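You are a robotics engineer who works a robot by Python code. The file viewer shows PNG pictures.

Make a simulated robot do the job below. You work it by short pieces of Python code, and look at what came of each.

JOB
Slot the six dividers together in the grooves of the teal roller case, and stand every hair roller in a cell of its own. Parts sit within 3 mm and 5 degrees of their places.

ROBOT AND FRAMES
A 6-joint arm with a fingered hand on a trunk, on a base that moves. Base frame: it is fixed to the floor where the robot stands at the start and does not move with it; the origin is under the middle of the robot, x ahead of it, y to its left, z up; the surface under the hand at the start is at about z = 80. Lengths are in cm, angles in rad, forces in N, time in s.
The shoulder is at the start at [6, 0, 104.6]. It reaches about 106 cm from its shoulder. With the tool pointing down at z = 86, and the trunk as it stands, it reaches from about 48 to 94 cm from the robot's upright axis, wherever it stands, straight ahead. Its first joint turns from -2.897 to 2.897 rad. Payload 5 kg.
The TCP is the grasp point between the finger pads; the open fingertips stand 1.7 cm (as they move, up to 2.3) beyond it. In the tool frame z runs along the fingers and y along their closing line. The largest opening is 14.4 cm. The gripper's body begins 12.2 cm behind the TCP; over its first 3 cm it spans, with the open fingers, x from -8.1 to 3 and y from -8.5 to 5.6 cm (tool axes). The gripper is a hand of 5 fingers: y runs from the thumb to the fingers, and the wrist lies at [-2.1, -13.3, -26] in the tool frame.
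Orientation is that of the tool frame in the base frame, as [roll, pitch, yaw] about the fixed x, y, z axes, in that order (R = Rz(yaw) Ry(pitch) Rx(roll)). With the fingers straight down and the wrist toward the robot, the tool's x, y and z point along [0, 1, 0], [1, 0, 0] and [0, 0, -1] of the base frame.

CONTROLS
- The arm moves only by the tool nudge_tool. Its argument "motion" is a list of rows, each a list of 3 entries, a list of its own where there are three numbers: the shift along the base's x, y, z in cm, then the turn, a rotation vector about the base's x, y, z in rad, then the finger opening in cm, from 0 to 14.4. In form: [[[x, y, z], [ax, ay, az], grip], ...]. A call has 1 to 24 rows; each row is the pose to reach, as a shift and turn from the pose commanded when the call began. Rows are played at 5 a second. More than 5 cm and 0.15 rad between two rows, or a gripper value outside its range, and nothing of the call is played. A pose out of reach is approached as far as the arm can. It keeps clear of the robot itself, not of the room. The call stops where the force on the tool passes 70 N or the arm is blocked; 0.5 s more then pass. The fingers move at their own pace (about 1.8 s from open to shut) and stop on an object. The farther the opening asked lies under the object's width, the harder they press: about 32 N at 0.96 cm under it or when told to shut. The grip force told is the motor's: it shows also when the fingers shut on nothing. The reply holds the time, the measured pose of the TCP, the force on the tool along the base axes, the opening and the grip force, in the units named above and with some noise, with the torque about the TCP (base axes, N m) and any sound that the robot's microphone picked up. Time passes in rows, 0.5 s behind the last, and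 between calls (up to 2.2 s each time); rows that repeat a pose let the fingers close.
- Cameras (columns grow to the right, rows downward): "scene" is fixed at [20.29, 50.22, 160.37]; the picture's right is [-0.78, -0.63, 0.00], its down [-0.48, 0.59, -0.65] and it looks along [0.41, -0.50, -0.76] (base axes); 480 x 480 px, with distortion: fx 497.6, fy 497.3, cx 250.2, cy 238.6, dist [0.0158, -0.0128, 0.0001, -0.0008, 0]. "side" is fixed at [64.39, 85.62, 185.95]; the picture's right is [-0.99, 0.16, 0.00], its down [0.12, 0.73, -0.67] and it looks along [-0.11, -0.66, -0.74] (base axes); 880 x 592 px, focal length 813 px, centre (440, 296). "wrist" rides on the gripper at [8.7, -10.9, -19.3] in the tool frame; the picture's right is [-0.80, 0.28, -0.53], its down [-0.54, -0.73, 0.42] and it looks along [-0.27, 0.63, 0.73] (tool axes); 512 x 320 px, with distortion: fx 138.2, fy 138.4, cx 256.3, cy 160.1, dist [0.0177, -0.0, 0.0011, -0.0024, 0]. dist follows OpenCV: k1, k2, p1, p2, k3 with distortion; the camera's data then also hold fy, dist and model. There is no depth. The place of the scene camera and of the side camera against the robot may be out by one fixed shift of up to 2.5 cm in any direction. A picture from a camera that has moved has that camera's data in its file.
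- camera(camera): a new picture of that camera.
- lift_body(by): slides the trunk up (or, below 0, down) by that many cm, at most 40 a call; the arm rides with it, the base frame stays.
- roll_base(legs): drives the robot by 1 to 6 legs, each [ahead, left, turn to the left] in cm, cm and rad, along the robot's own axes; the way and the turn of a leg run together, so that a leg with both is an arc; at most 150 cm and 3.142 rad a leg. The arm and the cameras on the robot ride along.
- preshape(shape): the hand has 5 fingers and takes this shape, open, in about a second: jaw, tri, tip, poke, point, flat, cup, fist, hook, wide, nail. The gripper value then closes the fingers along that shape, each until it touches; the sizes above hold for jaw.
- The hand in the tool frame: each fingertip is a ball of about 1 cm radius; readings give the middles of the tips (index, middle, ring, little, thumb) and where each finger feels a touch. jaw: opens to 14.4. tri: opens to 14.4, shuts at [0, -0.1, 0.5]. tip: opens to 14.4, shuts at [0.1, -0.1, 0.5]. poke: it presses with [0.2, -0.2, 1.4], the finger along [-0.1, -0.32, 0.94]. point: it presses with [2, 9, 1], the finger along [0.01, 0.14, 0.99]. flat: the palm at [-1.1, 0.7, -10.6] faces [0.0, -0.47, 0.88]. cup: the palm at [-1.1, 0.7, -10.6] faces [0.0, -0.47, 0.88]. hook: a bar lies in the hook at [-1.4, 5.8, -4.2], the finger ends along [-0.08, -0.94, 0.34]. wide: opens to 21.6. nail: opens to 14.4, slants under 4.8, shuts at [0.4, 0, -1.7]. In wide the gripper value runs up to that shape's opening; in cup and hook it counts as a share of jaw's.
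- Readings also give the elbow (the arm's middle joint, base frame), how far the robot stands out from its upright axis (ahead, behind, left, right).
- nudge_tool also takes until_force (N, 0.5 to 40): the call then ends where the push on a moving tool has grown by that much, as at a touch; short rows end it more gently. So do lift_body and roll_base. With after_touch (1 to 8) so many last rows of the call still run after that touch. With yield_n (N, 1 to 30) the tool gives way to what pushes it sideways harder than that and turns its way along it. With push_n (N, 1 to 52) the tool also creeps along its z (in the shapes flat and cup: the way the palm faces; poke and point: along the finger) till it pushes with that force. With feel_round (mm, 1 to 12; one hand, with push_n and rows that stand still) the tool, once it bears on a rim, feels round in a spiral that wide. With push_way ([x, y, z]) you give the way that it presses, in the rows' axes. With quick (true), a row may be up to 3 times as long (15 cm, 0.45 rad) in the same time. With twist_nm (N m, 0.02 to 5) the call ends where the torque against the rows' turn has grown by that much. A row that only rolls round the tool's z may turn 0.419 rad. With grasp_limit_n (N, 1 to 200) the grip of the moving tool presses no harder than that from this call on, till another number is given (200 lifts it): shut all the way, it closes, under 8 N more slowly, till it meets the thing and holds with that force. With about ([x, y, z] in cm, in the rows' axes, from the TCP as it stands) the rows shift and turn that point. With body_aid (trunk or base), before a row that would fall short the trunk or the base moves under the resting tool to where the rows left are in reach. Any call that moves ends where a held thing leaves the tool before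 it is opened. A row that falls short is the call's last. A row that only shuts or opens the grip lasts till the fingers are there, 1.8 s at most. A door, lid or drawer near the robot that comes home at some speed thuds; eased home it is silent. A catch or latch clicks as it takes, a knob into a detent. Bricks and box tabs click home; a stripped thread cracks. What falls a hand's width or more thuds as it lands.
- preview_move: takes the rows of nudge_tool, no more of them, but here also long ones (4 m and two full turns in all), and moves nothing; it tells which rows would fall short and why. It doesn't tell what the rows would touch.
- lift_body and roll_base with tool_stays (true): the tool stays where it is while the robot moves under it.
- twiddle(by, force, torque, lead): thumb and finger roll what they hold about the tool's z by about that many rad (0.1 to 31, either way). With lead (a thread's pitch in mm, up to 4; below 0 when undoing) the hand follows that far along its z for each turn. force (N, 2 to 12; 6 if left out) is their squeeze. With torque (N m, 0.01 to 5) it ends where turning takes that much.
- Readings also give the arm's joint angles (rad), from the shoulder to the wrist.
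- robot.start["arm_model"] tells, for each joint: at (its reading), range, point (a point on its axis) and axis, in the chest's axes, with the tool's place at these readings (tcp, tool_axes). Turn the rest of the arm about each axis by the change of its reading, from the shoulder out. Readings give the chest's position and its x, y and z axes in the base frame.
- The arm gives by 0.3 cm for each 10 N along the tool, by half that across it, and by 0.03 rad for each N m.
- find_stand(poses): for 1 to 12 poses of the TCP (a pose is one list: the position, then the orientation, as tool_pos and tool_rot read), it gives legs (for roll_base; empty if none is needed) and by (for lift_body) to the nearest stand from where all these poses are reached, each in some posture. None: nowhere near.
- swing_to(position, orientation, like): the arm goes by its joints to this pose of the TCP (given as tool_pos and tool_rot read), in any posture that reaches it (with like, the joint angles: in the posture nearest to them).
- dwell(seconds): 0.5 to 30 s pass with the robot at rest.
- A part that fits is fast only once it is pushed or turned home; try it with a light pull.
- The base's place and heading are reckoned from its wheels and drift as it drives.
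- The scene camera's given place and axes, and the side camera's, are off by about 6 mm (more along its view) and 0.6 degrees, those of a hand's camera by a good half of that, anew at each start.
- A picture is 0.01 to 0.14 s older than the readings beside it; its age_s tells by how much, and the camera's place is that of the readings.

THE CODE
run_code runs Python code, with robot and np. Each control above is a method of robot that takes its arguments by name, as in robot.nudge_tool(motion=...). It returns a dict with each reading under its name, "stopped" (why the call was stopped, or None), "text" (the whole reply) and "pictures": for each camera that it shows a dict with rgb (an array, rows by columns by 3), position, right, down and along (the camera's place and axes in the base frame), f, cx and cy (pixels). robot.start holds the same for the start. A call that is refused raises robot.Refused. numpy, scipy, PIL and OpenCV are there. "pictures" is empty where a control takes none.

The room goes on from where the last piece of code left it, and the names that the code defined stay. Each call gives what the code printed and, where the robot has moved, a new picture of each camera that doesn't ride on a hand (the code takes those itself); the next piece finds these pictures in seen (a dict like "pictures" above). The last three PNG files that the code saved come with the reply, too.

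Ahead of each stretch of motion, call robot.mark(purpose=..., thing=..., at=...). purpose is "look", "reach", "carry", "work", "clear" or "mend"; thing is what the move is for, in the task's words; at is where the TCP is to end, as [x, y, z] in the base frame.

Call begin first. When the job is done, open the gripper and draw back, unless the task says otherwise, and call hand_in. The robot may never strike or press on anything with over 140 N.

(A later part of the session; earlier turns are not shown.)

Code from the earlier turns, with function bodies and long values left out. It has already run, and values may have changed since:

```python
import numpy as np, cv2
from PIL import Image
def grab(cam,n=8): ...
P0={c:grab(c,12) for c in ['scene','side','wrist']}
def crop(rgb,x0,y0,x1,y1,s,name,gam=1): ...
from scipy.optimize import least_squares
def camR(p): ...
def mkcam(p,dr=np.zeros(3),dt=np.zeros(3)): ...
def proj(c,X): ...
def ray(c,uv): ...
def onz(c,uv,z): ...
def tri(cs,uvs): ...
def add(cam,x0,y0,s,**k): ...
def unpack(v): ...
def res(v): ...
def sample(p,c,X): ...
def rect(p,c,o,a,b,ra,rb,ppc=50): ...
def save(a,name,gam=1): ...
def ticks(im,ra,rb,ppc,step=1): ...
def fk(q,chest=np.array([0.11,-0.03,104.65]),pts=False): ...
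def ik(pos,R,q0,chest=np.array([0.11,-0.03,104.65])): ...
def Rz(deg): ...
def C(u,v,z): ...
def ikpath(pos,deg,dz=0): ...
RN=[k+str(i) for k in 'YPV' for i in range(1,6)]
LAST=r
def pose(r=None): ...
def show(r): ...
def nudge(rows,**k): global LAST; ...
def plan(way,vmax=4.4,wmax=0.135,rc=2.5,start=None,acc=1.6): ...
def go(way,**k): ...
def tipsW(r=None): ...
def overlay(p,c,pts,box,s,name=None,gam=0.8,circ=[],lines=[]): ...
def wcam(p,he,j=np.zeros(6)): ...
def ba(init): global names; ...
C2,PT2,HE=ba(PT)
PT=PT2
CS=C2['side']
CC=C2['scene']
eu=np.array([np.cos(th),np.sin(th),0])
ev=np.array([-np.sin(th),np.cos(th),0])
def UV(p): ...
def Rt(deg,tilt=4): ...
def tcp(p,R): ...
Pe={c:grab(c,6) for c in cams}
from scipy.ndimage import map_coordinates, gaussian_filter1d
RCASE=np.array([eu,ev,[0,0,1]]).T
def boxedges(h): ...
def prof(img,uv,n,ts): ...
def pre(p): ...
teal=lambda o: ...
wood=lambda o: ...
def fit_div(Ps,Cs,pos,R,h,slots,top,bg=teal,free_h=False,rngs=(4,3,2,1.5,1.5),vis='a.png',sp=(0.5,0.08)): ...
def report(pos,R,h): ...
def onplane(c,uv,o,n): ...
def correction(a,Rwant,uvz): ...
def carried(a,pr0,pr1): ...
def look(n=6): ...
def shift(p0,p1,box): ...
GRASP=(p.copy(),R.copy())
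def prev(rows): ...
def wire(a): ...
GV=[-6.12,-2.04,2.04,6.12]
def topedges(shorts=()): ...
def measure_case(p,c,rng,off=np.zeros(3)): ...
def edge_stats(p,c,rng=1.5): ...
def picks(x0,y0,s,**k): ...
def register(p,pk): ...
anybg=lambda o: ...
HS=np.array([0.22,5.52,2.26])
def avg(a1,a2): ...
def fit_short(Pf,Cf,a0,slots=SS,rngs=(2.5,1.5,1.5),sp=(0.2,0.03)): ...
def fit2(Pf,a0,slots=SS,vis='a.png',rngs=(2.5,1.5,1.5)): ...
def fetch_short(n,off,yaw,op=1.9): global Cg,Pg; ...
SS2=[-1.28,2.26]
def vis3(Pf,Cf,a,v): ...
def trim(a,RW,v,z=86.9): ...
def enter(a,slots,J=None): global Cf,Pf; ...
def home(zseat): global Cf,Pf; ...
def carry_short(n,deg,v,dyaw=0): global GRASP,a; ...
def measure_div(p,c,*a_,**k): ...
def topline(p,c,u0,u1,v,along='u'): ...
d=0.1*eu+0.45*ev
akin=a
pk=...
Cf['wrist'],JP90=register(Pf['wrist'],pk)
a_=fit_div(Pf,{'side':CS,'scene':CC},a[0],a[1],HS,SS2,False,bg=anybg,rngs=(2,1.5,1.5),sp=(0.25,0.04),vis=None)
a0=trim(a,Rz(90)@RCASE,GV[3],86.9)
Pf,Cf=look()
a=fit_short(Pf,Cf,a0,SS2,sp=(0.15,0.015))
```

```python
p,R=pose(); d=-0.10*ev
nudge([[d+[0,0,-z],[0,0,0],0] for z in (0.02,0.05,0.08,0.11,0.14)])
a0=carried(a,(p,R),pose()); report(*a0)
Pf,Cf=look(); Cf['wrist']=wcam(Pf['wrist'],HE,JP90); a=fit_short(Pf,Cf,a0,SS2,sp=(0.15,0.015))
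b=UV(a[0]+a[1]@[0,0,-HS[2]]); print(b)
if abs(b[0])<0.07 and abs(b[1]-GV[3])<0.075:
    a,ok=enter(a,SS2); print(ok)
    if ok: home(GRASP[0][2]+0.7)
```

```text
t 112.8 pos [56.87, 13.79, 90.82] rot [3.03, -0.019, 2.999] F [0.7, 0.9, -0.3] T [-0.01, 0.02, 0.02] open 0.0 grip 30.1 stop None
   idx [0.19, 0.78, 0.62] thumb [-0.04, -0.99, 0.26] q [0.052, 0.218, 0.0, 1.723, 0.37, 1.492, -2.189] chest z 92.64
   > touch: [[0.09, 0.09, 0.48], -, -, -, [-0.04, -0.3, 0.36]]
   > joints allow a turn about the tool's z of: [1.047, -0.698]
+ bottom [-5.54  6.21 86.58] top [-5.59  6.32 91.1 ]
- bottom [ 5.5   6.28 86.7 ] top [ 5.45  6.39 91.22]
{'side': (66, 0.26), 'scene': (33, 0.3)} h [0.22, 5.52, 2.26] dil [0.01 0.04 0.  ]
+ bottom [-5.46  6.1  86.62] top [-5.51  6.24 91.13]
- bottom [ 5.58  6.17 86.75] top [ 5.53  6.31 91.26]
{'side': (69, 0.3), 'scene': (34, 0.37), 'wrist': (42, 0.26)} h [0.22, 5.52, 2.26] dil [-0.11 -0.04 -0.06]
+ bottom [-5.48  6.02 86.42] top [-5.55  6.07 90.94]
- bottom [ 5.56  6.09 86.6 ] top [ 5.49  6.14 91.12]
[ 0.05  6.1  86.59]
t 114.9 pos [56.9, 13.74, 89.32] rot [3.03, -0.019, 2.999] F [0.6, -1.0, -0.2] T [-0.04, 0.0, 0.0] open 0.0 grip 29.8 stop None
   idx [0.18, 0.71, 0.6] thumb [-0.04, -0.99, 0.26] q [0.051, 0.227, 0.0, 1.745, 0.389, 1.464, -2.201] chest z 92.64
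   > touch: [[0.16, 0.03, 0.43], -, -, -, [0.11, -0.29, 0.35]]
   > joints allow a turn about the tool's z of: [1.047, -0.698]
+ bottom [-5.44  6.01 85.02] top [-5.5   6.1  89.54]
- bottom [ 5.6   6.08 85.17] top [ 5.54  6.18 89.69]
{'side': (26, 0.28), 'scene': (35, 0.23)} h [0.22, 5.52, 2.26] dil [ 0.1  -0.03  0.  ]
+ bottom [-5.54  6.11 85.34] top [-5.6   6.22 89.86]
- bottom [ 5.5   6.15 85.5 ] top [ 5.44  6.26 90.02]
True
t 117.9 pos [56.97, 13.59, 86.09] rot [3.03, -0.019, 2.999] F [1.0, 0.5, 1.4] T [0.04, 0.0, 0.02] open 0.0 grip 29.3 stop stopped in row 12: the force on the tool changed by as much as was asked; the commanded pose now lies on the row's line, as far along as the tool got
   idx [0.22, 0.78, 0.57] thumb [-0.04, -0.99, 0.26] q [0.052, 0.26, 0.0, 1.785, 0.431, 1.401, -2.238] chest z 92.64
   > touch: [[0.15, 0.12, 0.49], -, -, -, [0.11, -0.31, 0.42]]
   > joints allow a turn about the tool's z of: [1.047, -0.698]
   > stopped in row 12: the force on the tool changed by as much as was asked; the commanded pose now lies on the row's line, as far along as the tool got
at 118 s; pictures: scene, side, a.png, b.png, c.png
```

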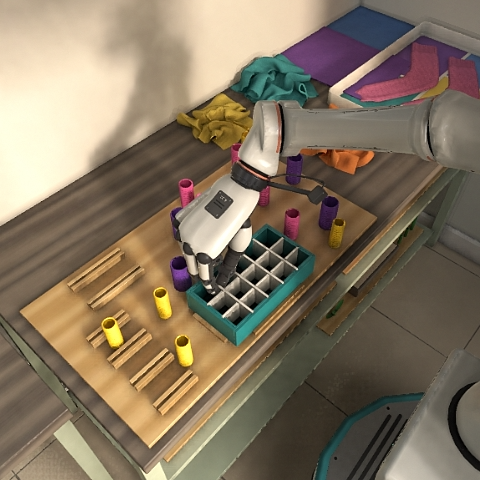

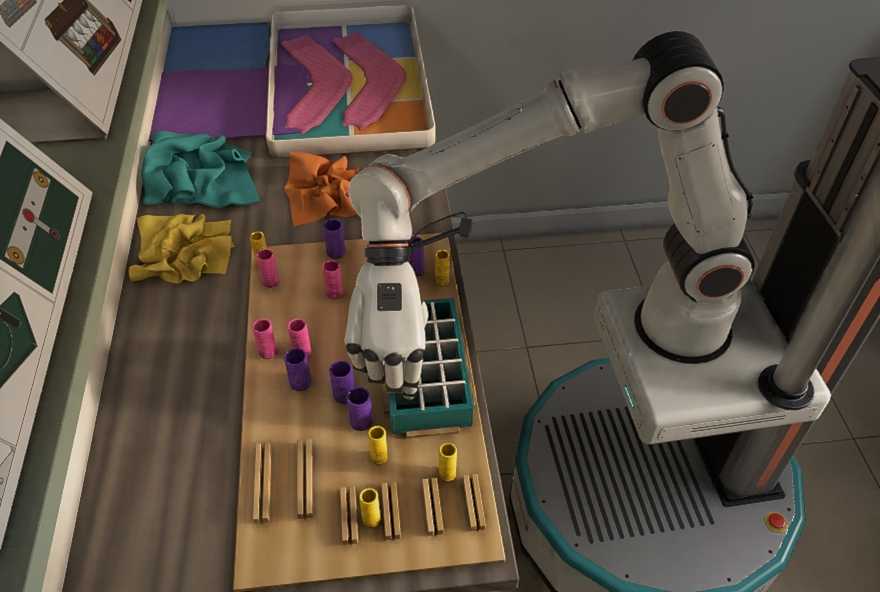

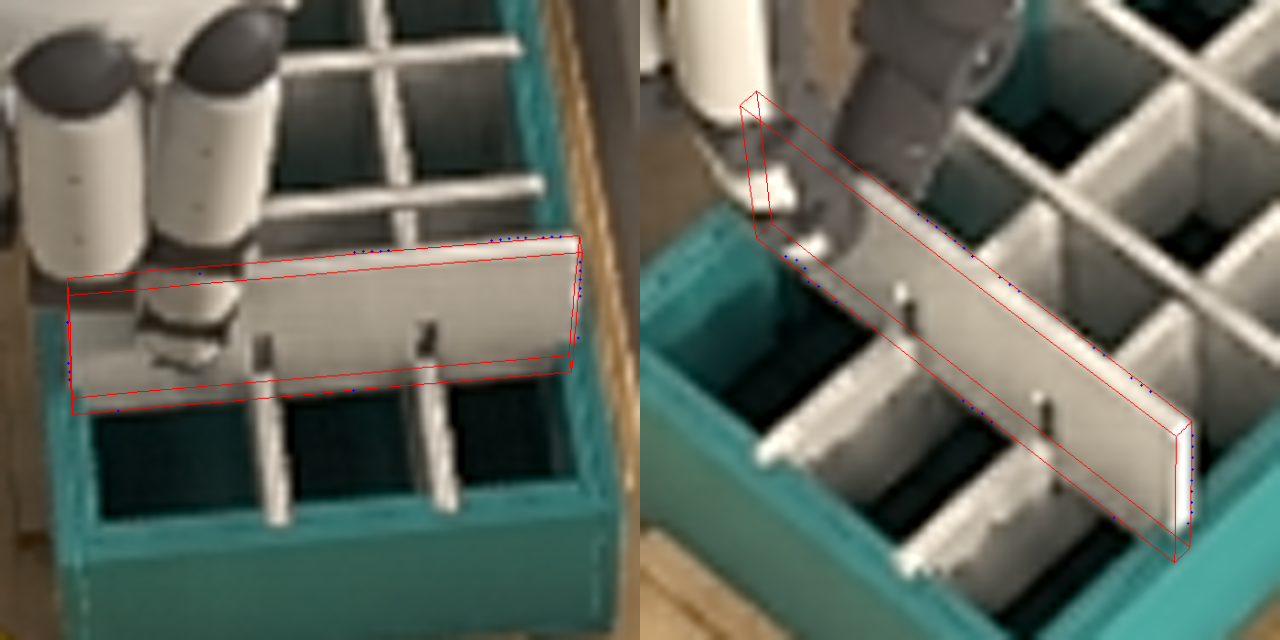

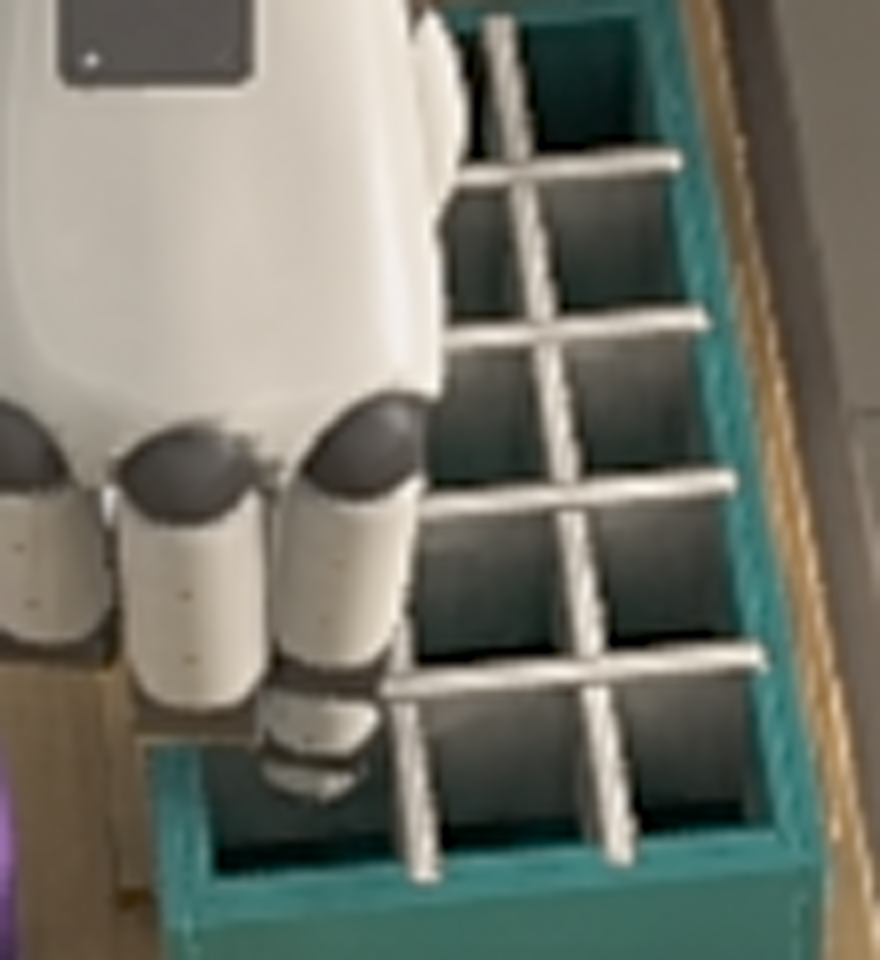

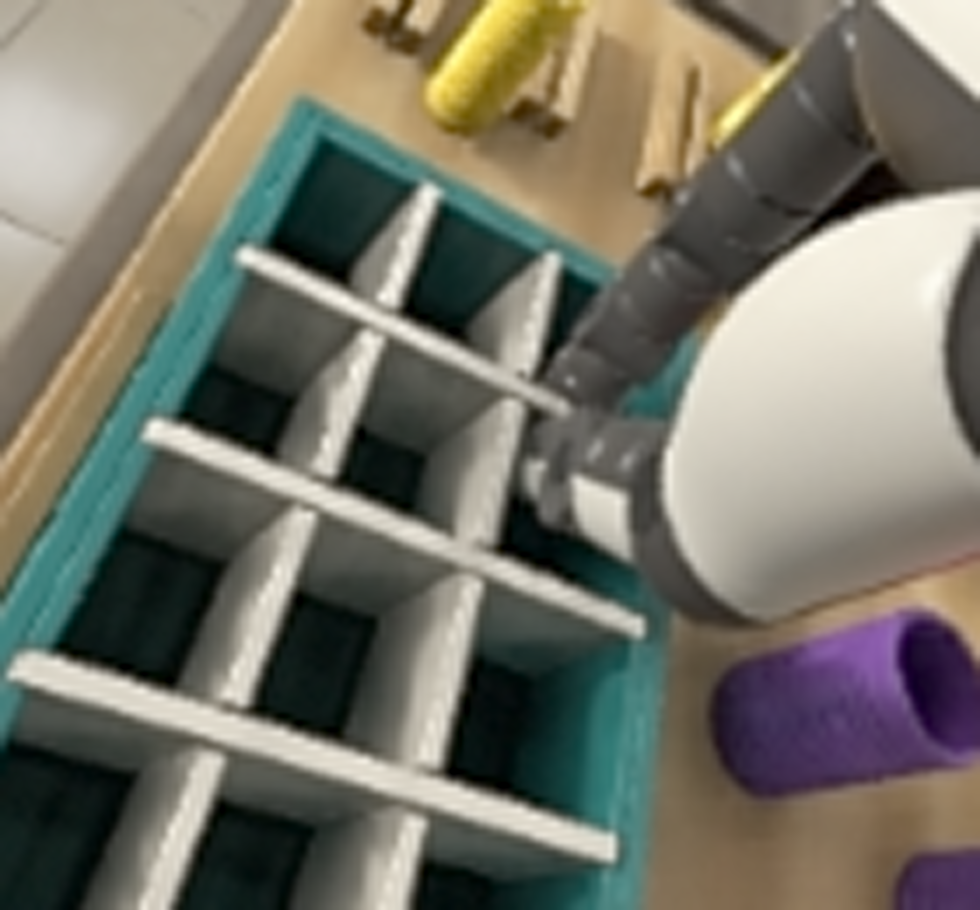

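```python
def colr(px,k):
    px=np.asarray(px,float); r,g,b=px[...,0],px[...,1],px[...,2]; s=r+g+b+25
    if k=='Y': return ((r+g)/2-b)/s*1.0-0.35*(r-g)/s
    if k=='P': return (r-g)/s+0.6*(b-g)/s
    return (b-g)/s
TH={'Y':0.27,'P':0.24,'V':0.13}
def cyl_edges(c,b,ax,r,H):
    """silhouette samples: (3D point, tangent, outward dir, tag)"""
    e1=np.cross(ax,[0,1,0]);e1/=np.linalg.norm(e1);e2=np.cross(ax,e1); d=c['t']-b; x,y=d@e1,d@e2; ph=np.arctan2(y,x); D=np.hypot(x,y); al=np.arccos(min(r/D,0.999))
    E=[]
    for s in (-1,1):
        for t in np.linspace(0.25,H-0.25,22): E.append((ph+s*al,t,'side'))
    for q in np.linspace(-al+0.15,al-0.15,16): E.append((ph+q,0,'bot'))
    for q in np.linspace(al+0.15,2*np.pi-al-0.15,16): E.append((ph+q,H,'top'))
    return E
def cpt(b,ax,r,ph,t):
    e1=np.cross(ax,[0,1,0]);e1/=np.linalg.norm(e1);e2=np.cross(ax,e1); ph=np.asarray(ph)[...,None]; t=np.asarray(t)[...,None]
    return b+r*(np.cos(ph)*e1+np.sin(ph)*e2)+t*ax
def measure_cyl(p,c,b,ax,r,H,k,rng,parts):
    img=pre(p); out=[]; H_,W_=img.shape[:2]
    for ph,t,tag in cyl_edges(c,b,ax,r,H):
        if tag not in parts: continue
        X=cpt(b,ax,r,ph,t); uv=proj(c,X)
        if not(8<uv[0]<W_-8 and 8<uv[1]<H_-8): continue
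        d=proj(c,cpt(b,ax,r,ph,t+.01) if tag=='side' else cpt(b,ax,r,ph+.01,t))-uv; d/=np.linalg.norm(d); n=np.array([-d[1],d[0]])
        if n@(uv-proj(c,b+t*ax))<0: n=-n
        ts=np.arange(-rng-2,rng+2.01,0.1); pr=prof(img,uv,n,ts); cs=colr(pr,k)
        lin={'Y':(pr[:,0]+pr[:,1])/2-pr[:,2],'P':pr[:,0]-pr[:,1]+0.6*(pr[:,2]-pr[:,1]),'V':pr[:,2]-pr[:,1]}[k]
        sig=-np.gradient(gaussian_filter1d(lin,3),0.1); sig[:20]=0; sig[-20:]=0; i=int(np.argmax(sig))
        if i<=20 or i>=len(ts)-21 or sig[i]<8: continue
        if cs[i-15]<TH[k] or cs[i+19]>TH[k]*0.85: continue
        w=sig[i-10:i+11].clip(0)**2; o=(ts[i-10:i+11]*w).sum()/w.sum()
        out.append((ph,t,uv+o*n,n,tag))
    return out
def fit_cyl(Ps,Cs,b,ax,r,H,k,rngs=(3,2,1.5),sp=(0.3,0.1,0.02),sr=0.01,parts=('side','bot','top'),ims=None,verbose=True,tmax=99):
    b0=np.array(b,float); ax0=np.array(ax,float); r0=r; b=b0.copy(); ax=ax0.copy(); v=np.zeros(6); M={}
    def mk(v): a_=ax0+np.r_[v[3:5],0]; return b0+v[:3],a_/np.linalg.norm(a_),r0+v[5]
    for rng in rngs:
        M={n:[q for q in measure_cyl(Ps[n],Cs[n],b,ax,r,H,k,rng,parts) if q[1]<=tmax] for n in Cs}; D={n:[np.array([q[j] for q in m]) for j in range(4)] for n,m in M.items() if m}
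        def f(v,split=False):
            b_,a_,r_=mk(v); rs=[((proj(Cs[n],cpt(b_,a_,r_,ph,t))-uv)*nn).sum(1)/0.3 for n,(ph,t,uv,nn) in D.items()]
            return rs if split else np.concatenate(rs+[v[:2]/sp[0],v[2:3]/sp[1]*2,v[3:5]/sp[2]*2,v[5:]/sr])
        v=least_squares(f,v,loss='soft_l1').x; b,ax,r=mk(v)
    st={n:(len(e),round(float(np.median(abs(e)))*.3,2)) for n,e in zip(D,f(v,True))}
    if verbose: print(k,'bottom',UV(b).round(2),'top',UV(b+H*ax).round(2),'r',round(r,3),st)
    if ims is not None:
        for n in Cs:
            T=np.linspace(0,2*np.pi,40); E=cyl_edges(Cs[n],b,ax,r,H)
            Ls=[cpt(b,ax,r,T,0*T),cpt(b,ax,r,T,0*T+H)]+[cpt(b,ax,r,[E[j][0]]*2,[0,H]) for j in (0,22)]
            m=proj(Cs[n],b+ax*H*.4).astype(int); W=30 if n!='wrist' else 40; H_,W_=Ps[n]['rgb'].shape[:2]
            x0=int(np.clip(m[0]-W,0,W_-2*W)); y0=int(np.clip(m[1]-W,0,H_-2*W)); s_=420//(2*W)+1
            im=overlay(Ps[n],Cs[n],[],(x0,y0,x0+2*W,y0+2*W),s_,lines=Ls)
            for q in M.get(n,[]): cv2.circle(im,tuple(int(round(t)) for t in (q[2]-[x0,y0])*s_),2,(0,255,255),-1)
            ims.append(cv2.resize(im,(420,420),interpolation=cv2.INTER_AREA))
    return b,ax,r,st
PT['V5']=PT['V5n']; RAD={'Y':1.17,'P':1.4,'V':1.65}; HR=7.0; ZB=81.12; UP=np.array([0,0,1.])
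ROL={}; ims=[]
Pq={c:grab(c,8) for c in ('side','scene')}
for n in RN:
    Ps=P0 if n not in ('V5',) else Pe
    b,ax,r_,st=fit_cyl(Ps,{'side':CS,'scene':CC},np.r_[PT[n][:2],ZB],UP,RAD[n[0]],HR,n[0],rngs=(2,1.5),sp=(0.3,0.1,0.002),sr=0.2,ims=ims if n in('Y3','P2','V4') else None,verbose=False)
    ROL[n]=b; print(n,UV(b),'d',(b-PT[n])[:2],'r',round(r_,3),st)
Image.fromarray(np.vstack([np.hstack(ims[0::2]),np.hstack(ims[1::2])])).save('a.png')
_=overlay(Pq['side'],CS,[b+[0,0,HR] for b in ROL.values()],(230,200,490,550),3,'b.png')
```

```text
Y1 [ 26.23 -27.58  81.12] d [ 0.16 -0.25] r 1.16 {'side': (6, 0.47), 'scene': (35, 0.22)}
Y2 [ -5.06 -19.45  81.54] d [-0.01 -0.01] r 1.206 {'side': (27, 0.06), 'scene': (33, 0.1)}
Y3 [ 8.24 14.56 81.43] d [ 0.02 -0.04] r 1.18 {'side': (33, 0.11), 'scene': (45, 0.09)}
Y4 [-1.28 18.45 81.31] d [0.04 0.03] r 1.16 {'side': (27, 0.11), 'scene': (28, 0.1)}
Y5 [ 9.99 24.2  81.39] d [ 0.08 -0.04] r 1.189 {'side': (27, 0.15), 'scene': (23, 0.14)}
P1 [ 24.66 -22.88  81.09] d [ 0.07 -0.22] r 1.424 {'side': (75, 0.28), 'scene': (76, 0.25)}
P2 [ 13.68 -18.83  81.16] d [ 0.03 -0.08] r 1.427 {'side': (74, 0.27), 'scene': (76, 0.17)}
P3 [  3.04 -15.27  80.98] d [-0.01  0.01] r 1.452 {'side': (54, 0.17), 'scene': (64, 0.12)}
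P4 [24.79 -7.07 81.1 ] d [ 0.15 -0.08] r 1.406 {'side': (74, 0.28), 'scene': (58, 0.19)}
P5 [19.32 -6.5  81.  ] d [ 0.08 -0.04] r 1.434 {'side': (60, 0.29), 'scene': (65, 0.2)}
V1 [ 13.14 -28.81  81.09] d [ 0.05 -0.14] r 1.686 {'side': (71, 0.31), 'scene': (74, 0.17)}
V2 [ -0.61 -22.84  81.02] d [-0.03 -0.05] r 1.669 {'side': (67, 0.24), 'scene': (62, 0.28)}
V3 [19.56 -0.34 81.17] d [ 0.07 -0.02] r 1.688 {'side': (69, 0.22), 'scene': (63, 0.12)}
V4 [12.86  2.82 81.24] d [ 0.03 -0.02] r 1.685 {'side': (76, 0.3), 'scene': (68, 0.15)}
V5 [10.49  8.06 81.1 ] d [ 0.04 -0.16] r 1.689 {'side': (55, 0.21), 'scene': (54, 0.18)}
at 118 s; pictures: a.png, b.png
```

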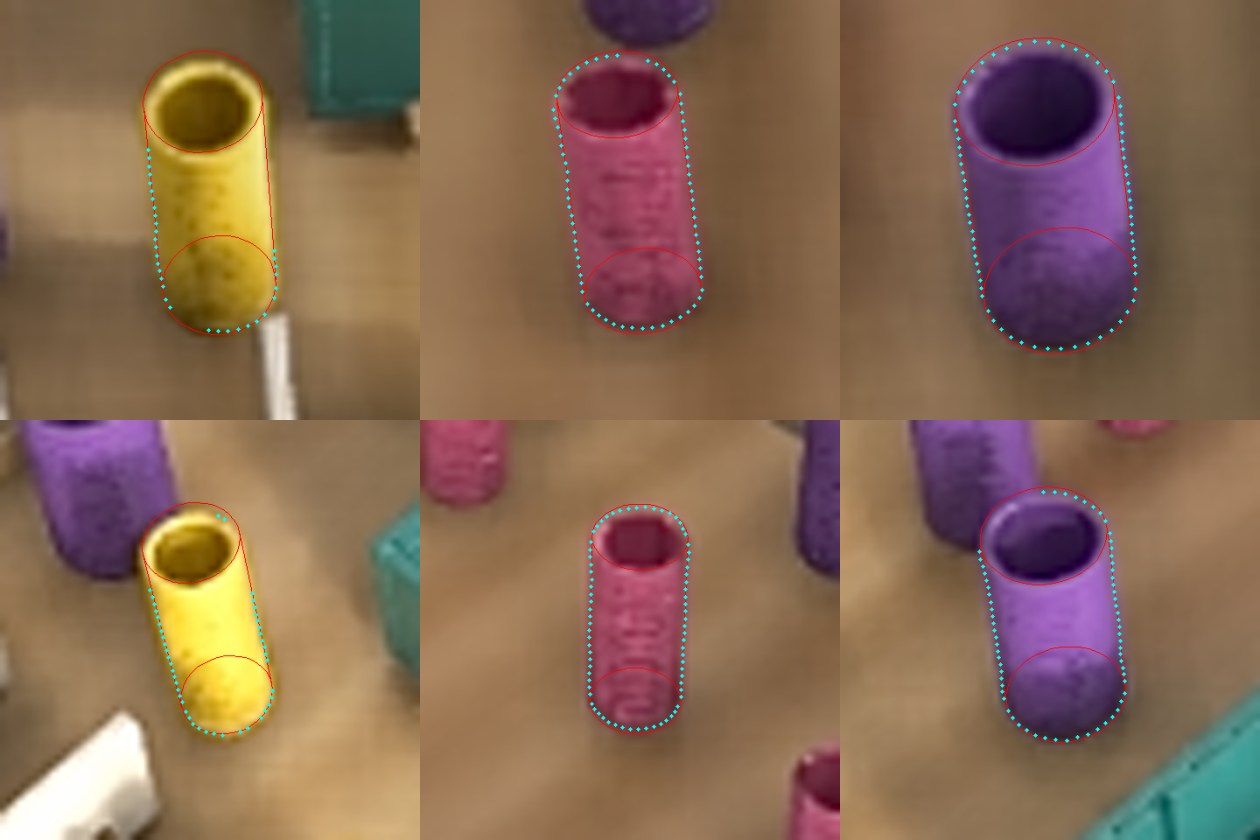

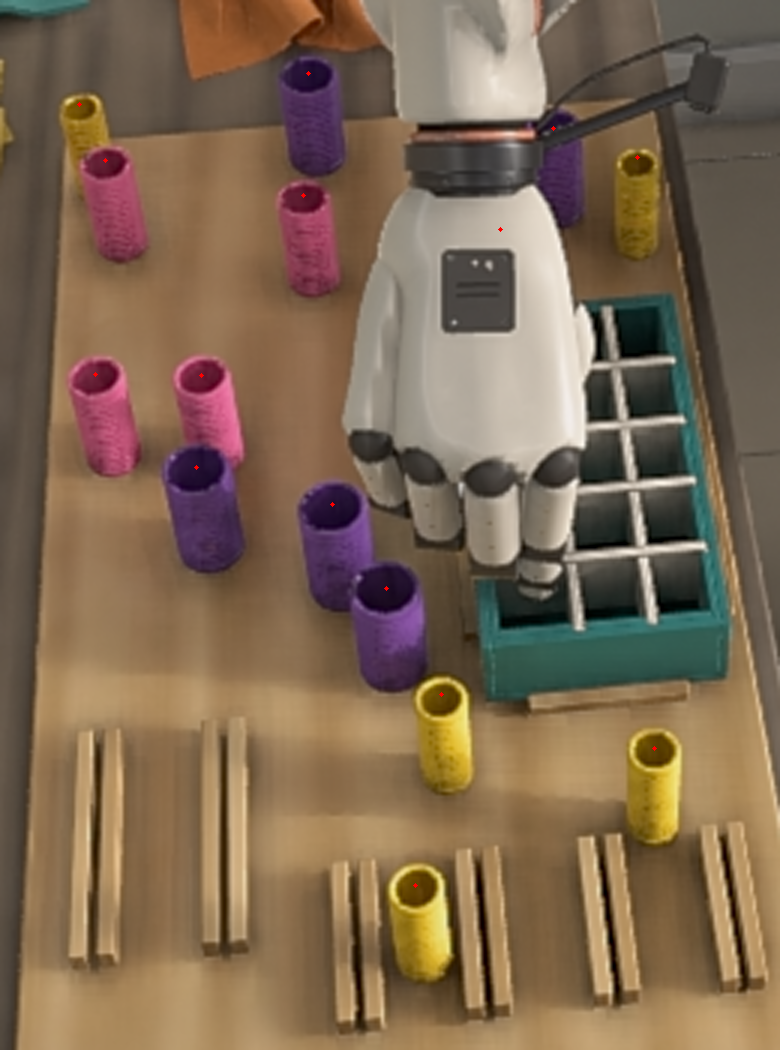

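```python
CU={'Y':-3.84,'P':-0.49,'V':3.35}; CV=[-8.18,-4.08,0,4.08,8.18]
CELLS=[(k,j) for k in 'YPV' for j in range(5)]
def clearance(r,yaw,dxy,rn,dz,op=0.55,depth=0.7):
    """dz: how far own top stands above the neighbour's top"""
    e=np.array([np.cos(np.radians(yaw)),np.sin(np.radians(yaw))]); best=9
    for s in (-1,1):
        for l in np.linspace(0,3,13):
            xy=s*e*(r+op/2+1.0+l*np.sin(0.58)); z=dz-depth+l*np.cos(0.58)
            best=min(best,np.hypot(max(0,np.linalg.norm(xy-dxy)-rn),max(0,z))-(1.0+0.06*l))
    return best
YAWS=np.arange(-90,91,7.5); HS_=np.arange(0,2.01,0.1)
HQ=np.zeros((15,len(YAWS),15))
for i,(k,j) in enumerate(CELLS):
    for m,(k2,j2) in enumerate(CELLS):
        dxy=np.array([CU[k2]-CU[k],CV[j2]-CV[j]])
        if m==i or np.linalg.norm(dxy)>8: continue
        for y,yaw in enumerate(YAWS):
            for h in HS_:
                if clearance(RAD[k],yaw,dxy,RAD[k2],h)>=0.15: break
            HQ[i,y,m]=h
N=1<<15; bits=((np.arange(N)[:,None]>>np.arange(15))&1).astype(np.float32)
REQ=np.zeros((15,N,len(YAWS)),np.float32)
for i in range(15):
    for m in range(15): REQ[i]=np.maximum(REQ[i],bits[:,m:m+1]*HQ[i,:,m][None])
def solve(lo,hi,wy=0.01):
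    ok=(YAWS>=lo)&(YAWS<=hi); cost=np.full((N,len(YAWS)),1e9,np.float32); cost[0]=0; par=np.zeros((N,len(YAWS),2),np.int16)
    T=wy*np.abs(YAWS[:,None]-YAWS[None])/7.5
    for s in range(N-1):
        A=cost[s][:,None]+T; by=A.argmin(0); c0=A.min(0)
        for i in range(15):
            if s>>i&1: continue
            c=c0+REQ[i,s]**2+REQ[i,s]*.3+np.where(ok,0,1e6); t=s|1<<i; m=c<cost[t]; cost[t,m]=c[m]; par[t,m,0]=i; par[t,m,1]=by[m]
    s=N-1;y=cost[s].argmin(); o=[]
    while s:
        i,y0=par[s,y]; s0=s&~(1<<int(i)); o.append((CELLS[i],float(YAWS[y]),round(float(REQ[i,s0,y]),1))); s,y=s0,y0
    return o[::-1]
for lo,hi in ((-90,90),(-70,0),(0,70)): print(lo,hi,solve(lo,hi))
```

```text
-90 90 [(('P', 1), -45.0, 0.0), (('P', 2), -45.0, 0.0), (('P', 3), -45.0, 0.0), (('Y', 2), -75.0, 0.0), (('V', 2), -75.0, 0.0), (('Y', 1), -52.5, 0.0), (('V', 3), -45.0, 0.0), (('Y', 3), 52.5, 0.0), (('V', 1), 45.0, 0.0), (('P', 0), 22.5, 0.0), (('P', 4), 30.0, 0.0), (('Y', 4), 52.5, 0.0), (('V', 0), 45.0, 0.0), (('V', 4), -45.0, 0.0), (('Y', 0), -52.5, 0.0)]
-70 0 [(('Y', 1), -30.0, 0.0), (('Y', 4), -30.0, 0.0), (('P', 0), -30.0, 0.0), (('P', 3), -30.0, 0.0), (('P', 1), -45.0, 0.0), (('P', 4), -45.0, 0.0), (('V', 3), -67.5, 0.1), (('V', 0), -67.5, 0.1), (('Y', 0), -52.5, 0.0), (('Y', 3), -52.5, 0.0), (('V', 1), -45.0, 0.0), (('V', 4), -45.0, 0.0), (('Y', 2), -22.5, 0.0), (('V', 2), -22.5, 0.0), (('P', 2), -52.5, 0.9)]
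0 70 [(('Y', 0), 30.0, 0.0), (('Y', 3), 30.0, 0.0), (('P', 1), 30.0, 0.0), (('P', 4), 30.0, 0.0), (('P', 0), 45.0, 0.0), (('P', 3), 45.0, 0.0), (('V', 4), 67.5, 0.1), (('V', 1), 67.5, 0.1), (('Y', 1), 52.5, 0.0), (('Y', 4), 52.5, 0.0), (('V', 0), 45.0, 0.0), (('V', 3), 45.0, 0.0), (('Y', 2), 22.5, 0.0), (('V', 2), 22.5, 0.0), (('P', 2), 52.5, 0.9)]
at 118 s; pictures: none, as the robot has not moved
```

```python
CU={'Y':-3.85,'P':-0.5,'V':3.35}; CV=[-8.2,-4.1,0,4.1,8.2]; RAD={'Y':1.16,'P':1.41,'V':1.66}
YAWS=np.arange(-82.5,82.6,7.5); CL=np.full((15,len(YAWS),15),2.0)
for i,(k,j) in enumerate(CELLS):
    for m,(k2,j2) in enumerate(CELLS):
        dxy=np.array([CU[k2]-CU[k],CV[j2]-CV[j]])
        if m==i or np.linalg.norm(dxy)>9.5: continue
        for y,yaw in enumerate(YAWS): CL[i,y,m]=min(2,clearance(RAD[k],yaw,dxy,RAD[k2],0.1))
MC=np.full((15,N,len(YAWS)),2.0,np.float32)
for i in range(15):
    for m in range(15): MC[i]=np.minimum(MC[i],np.where(bits[:,m:m+1]>0,CL[i,:,m][None],2))
def solve2(wy):
    cost=np.full((N,len(YAWS)),1e9,np.float32); cost[0]=0; par=np.zeros((N,len(YAWS),2),np.int16)
    T=wy*np.abs(YAWS[:,None]-YAWS[None])/90; ya=0.04*(YAWS/90)**2
    for s in range(N-1):
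        A=cost[s][:,None]+T; by=A.argmin(0); c0=A.min(0)
        for i in range(15):
            if s>>i&1: continue
            c=c0+np.exp(-MC[i,s]/0.15)+ya; t=s|1<<i; m=c<cost[t]; cost[t,m]=c[m]; par[t,m,0]=i; par[t,m,1]=by[m]
    s=N-1;y=cost[s].argmin(); o=[]
    while s:
        i,y0=par[s,y]; s0=s&~(1<<int(i)); o.append((CELLS[i],float(YAWS[y]),round(float(MC[i,s0,y]),2))); s,y=s0,y0
    return o[::-1]
for wy in (0.02,0.1): print(solve2(wy))
```

```text
[(('Y', 2), -15.0, 2.0), (('V', 2), -15.0, 1.4), (('P', 2), -60.0, 0.76), (('P', 3), -7.5, 1.01), (('P', 1), -7.5, 1.46), (('Y', 1), -52.5, 0.28), (('V', 3), -45.0, 0.23), (('Y', 3), 52.5, 0.28), (('V', 1), 45.0, 0.23), (('P', 4), 7.5, 1.46), (('P', 0), 7.5, 1.01), (('Y', 4), 52.5, 0.28), (('V', 0), 45.0, 0.23), (('V', 4), -45.0, 0.23), (('Y', 0), -52.5, 0.28)]
[(('Y', 2), -60.0, 2.0), (('P', 2), -60.0, 0.91), (('V', 2), -60.0, 1.07), (('P', 3), -7.5, 1.01), (('P', 1), -7.5, 1.46), (('V', 3), -45.0, 0.23), (('Y', 1), -52.5, 0.28), (('Y', 3), 52.5, 0.28), (('V', 1), 45.0, 0.23), (('P', 4), 7.5, 1.46), (('P', 0), 7.5, 1.01), (('Y', 4), 52.5, 0.28), (('V', 0), 45.0, 0.23), (('V', 4), -45.0, 0.23), (('Y', 0), -52.5, 0.28)]
at 118 s; pictures: none, as the robot has not moved
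```

```python
import inspect
print(pose())
print({k:np.round(v,2) for k,v in ROL.items()})
```

```text
(array([56.97, 13.59, 86.09]), array([[-0.99,  0.14, -0.  ],
       [ 0.14,  0.98,  0.11],
       [ 0.02,  0.11, -0.99]]))
{'Y1': array([ 78.49, -20.83,  81.12]), 'Y2': array([ 47.57, -11.41,  81.54]), 'Y3': array([62.26, 22.02, 81.43]), 'Y4': array([52.91, 26.3 , 81.31]), 'Y5': array([64.41, 31.57, 81.39]), 'P1': array([ 77.12, -16.07,  81.09]), 'P2': array([ 66.31, -11.56,  81.16]), 'P3': array([55.83, -7.57, 80.98]), 'P4': array([77.9 , -0.28, 81.1 ]), 'P5': array([72.46,  0.52, 81.  ]), 'V1': array([ 65.36, -21.52,  81.09]), 'V2': array([ 51.87, -14.98,  81.02]), 'V3': array([72.96,  6.66, 81.17]), 'V4': array([66.39, 10.1 , 81.24]), 'V5': array([64.25, 15.43, 81.1 ])}
at 118 s; pictures: none, as the robot has not moved
```

```python
Ps,Cs=look(4)
from PIL import Image
Image.fromarray(Ps['side']['rgb'].astype(np.uint8)).resize((1760,1184),Image.LANCZOS).save('s.png')
Image.fromarray(Ps['scene']['rgb'].astype(np.uint8)).resize((960,960),Image.LANCZOS).save('c.png')
Image.fromarray(Ps['wrist']['rgb'].astype(np.uint8)).resize((1280,800),Image.LANCZOS).save('w.png')
print(LAST['text'])
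```

```text
time_s: 117.9
tool_pos: [56.97, 13.59, 86.09]
tool_rot: [3.03, -0.019, 2.999]
ft_force: [1.0, 0.5, 1.4]
wrist_torque: [0.04, 0.0, 0.02]
opening: 0.0
grip_force: 29.3
shape: tip
fingertips: [[0.22, 0.78, 0.57], [-1.15, -0.22, -8.28], [-3.45, -0.65, -9.31], [-5.24, -0.8, -10.01], [-0.04, -0.99, 0.26]]
touch: [[0.15, 0.12, 0.49], -, -, -, [0.11, -0.31, 0.42]]
joint angles: [0.052, 0.26, 0.0, 1.785, 0.431, 1.401, -2.238]
elbow: [19.16, -1.18, 125.91]
joints allow a turn about the tool's z of: [1.047, -0.698]
trunk travel left (down, up): [-33.6, 25.4]
robot x, y, heading: [-0.1, -0.05, -0.001]
stands out: [66.2, 31.9, 31.9, 31.9]
chest position: [0.12, 0.04, 92.64]
chest axes: [[1.0, 0.0, -0.001], [0.0, 1.0, -0.0005], [0.001, 0.0005, 1.0]]
stopped in row 12: the force on the tool changed by as much as was asked; the commanded pose now lies on the row's line, as far along as the tool got
at 118 s; pictures: s.png, c.png, w.png
```

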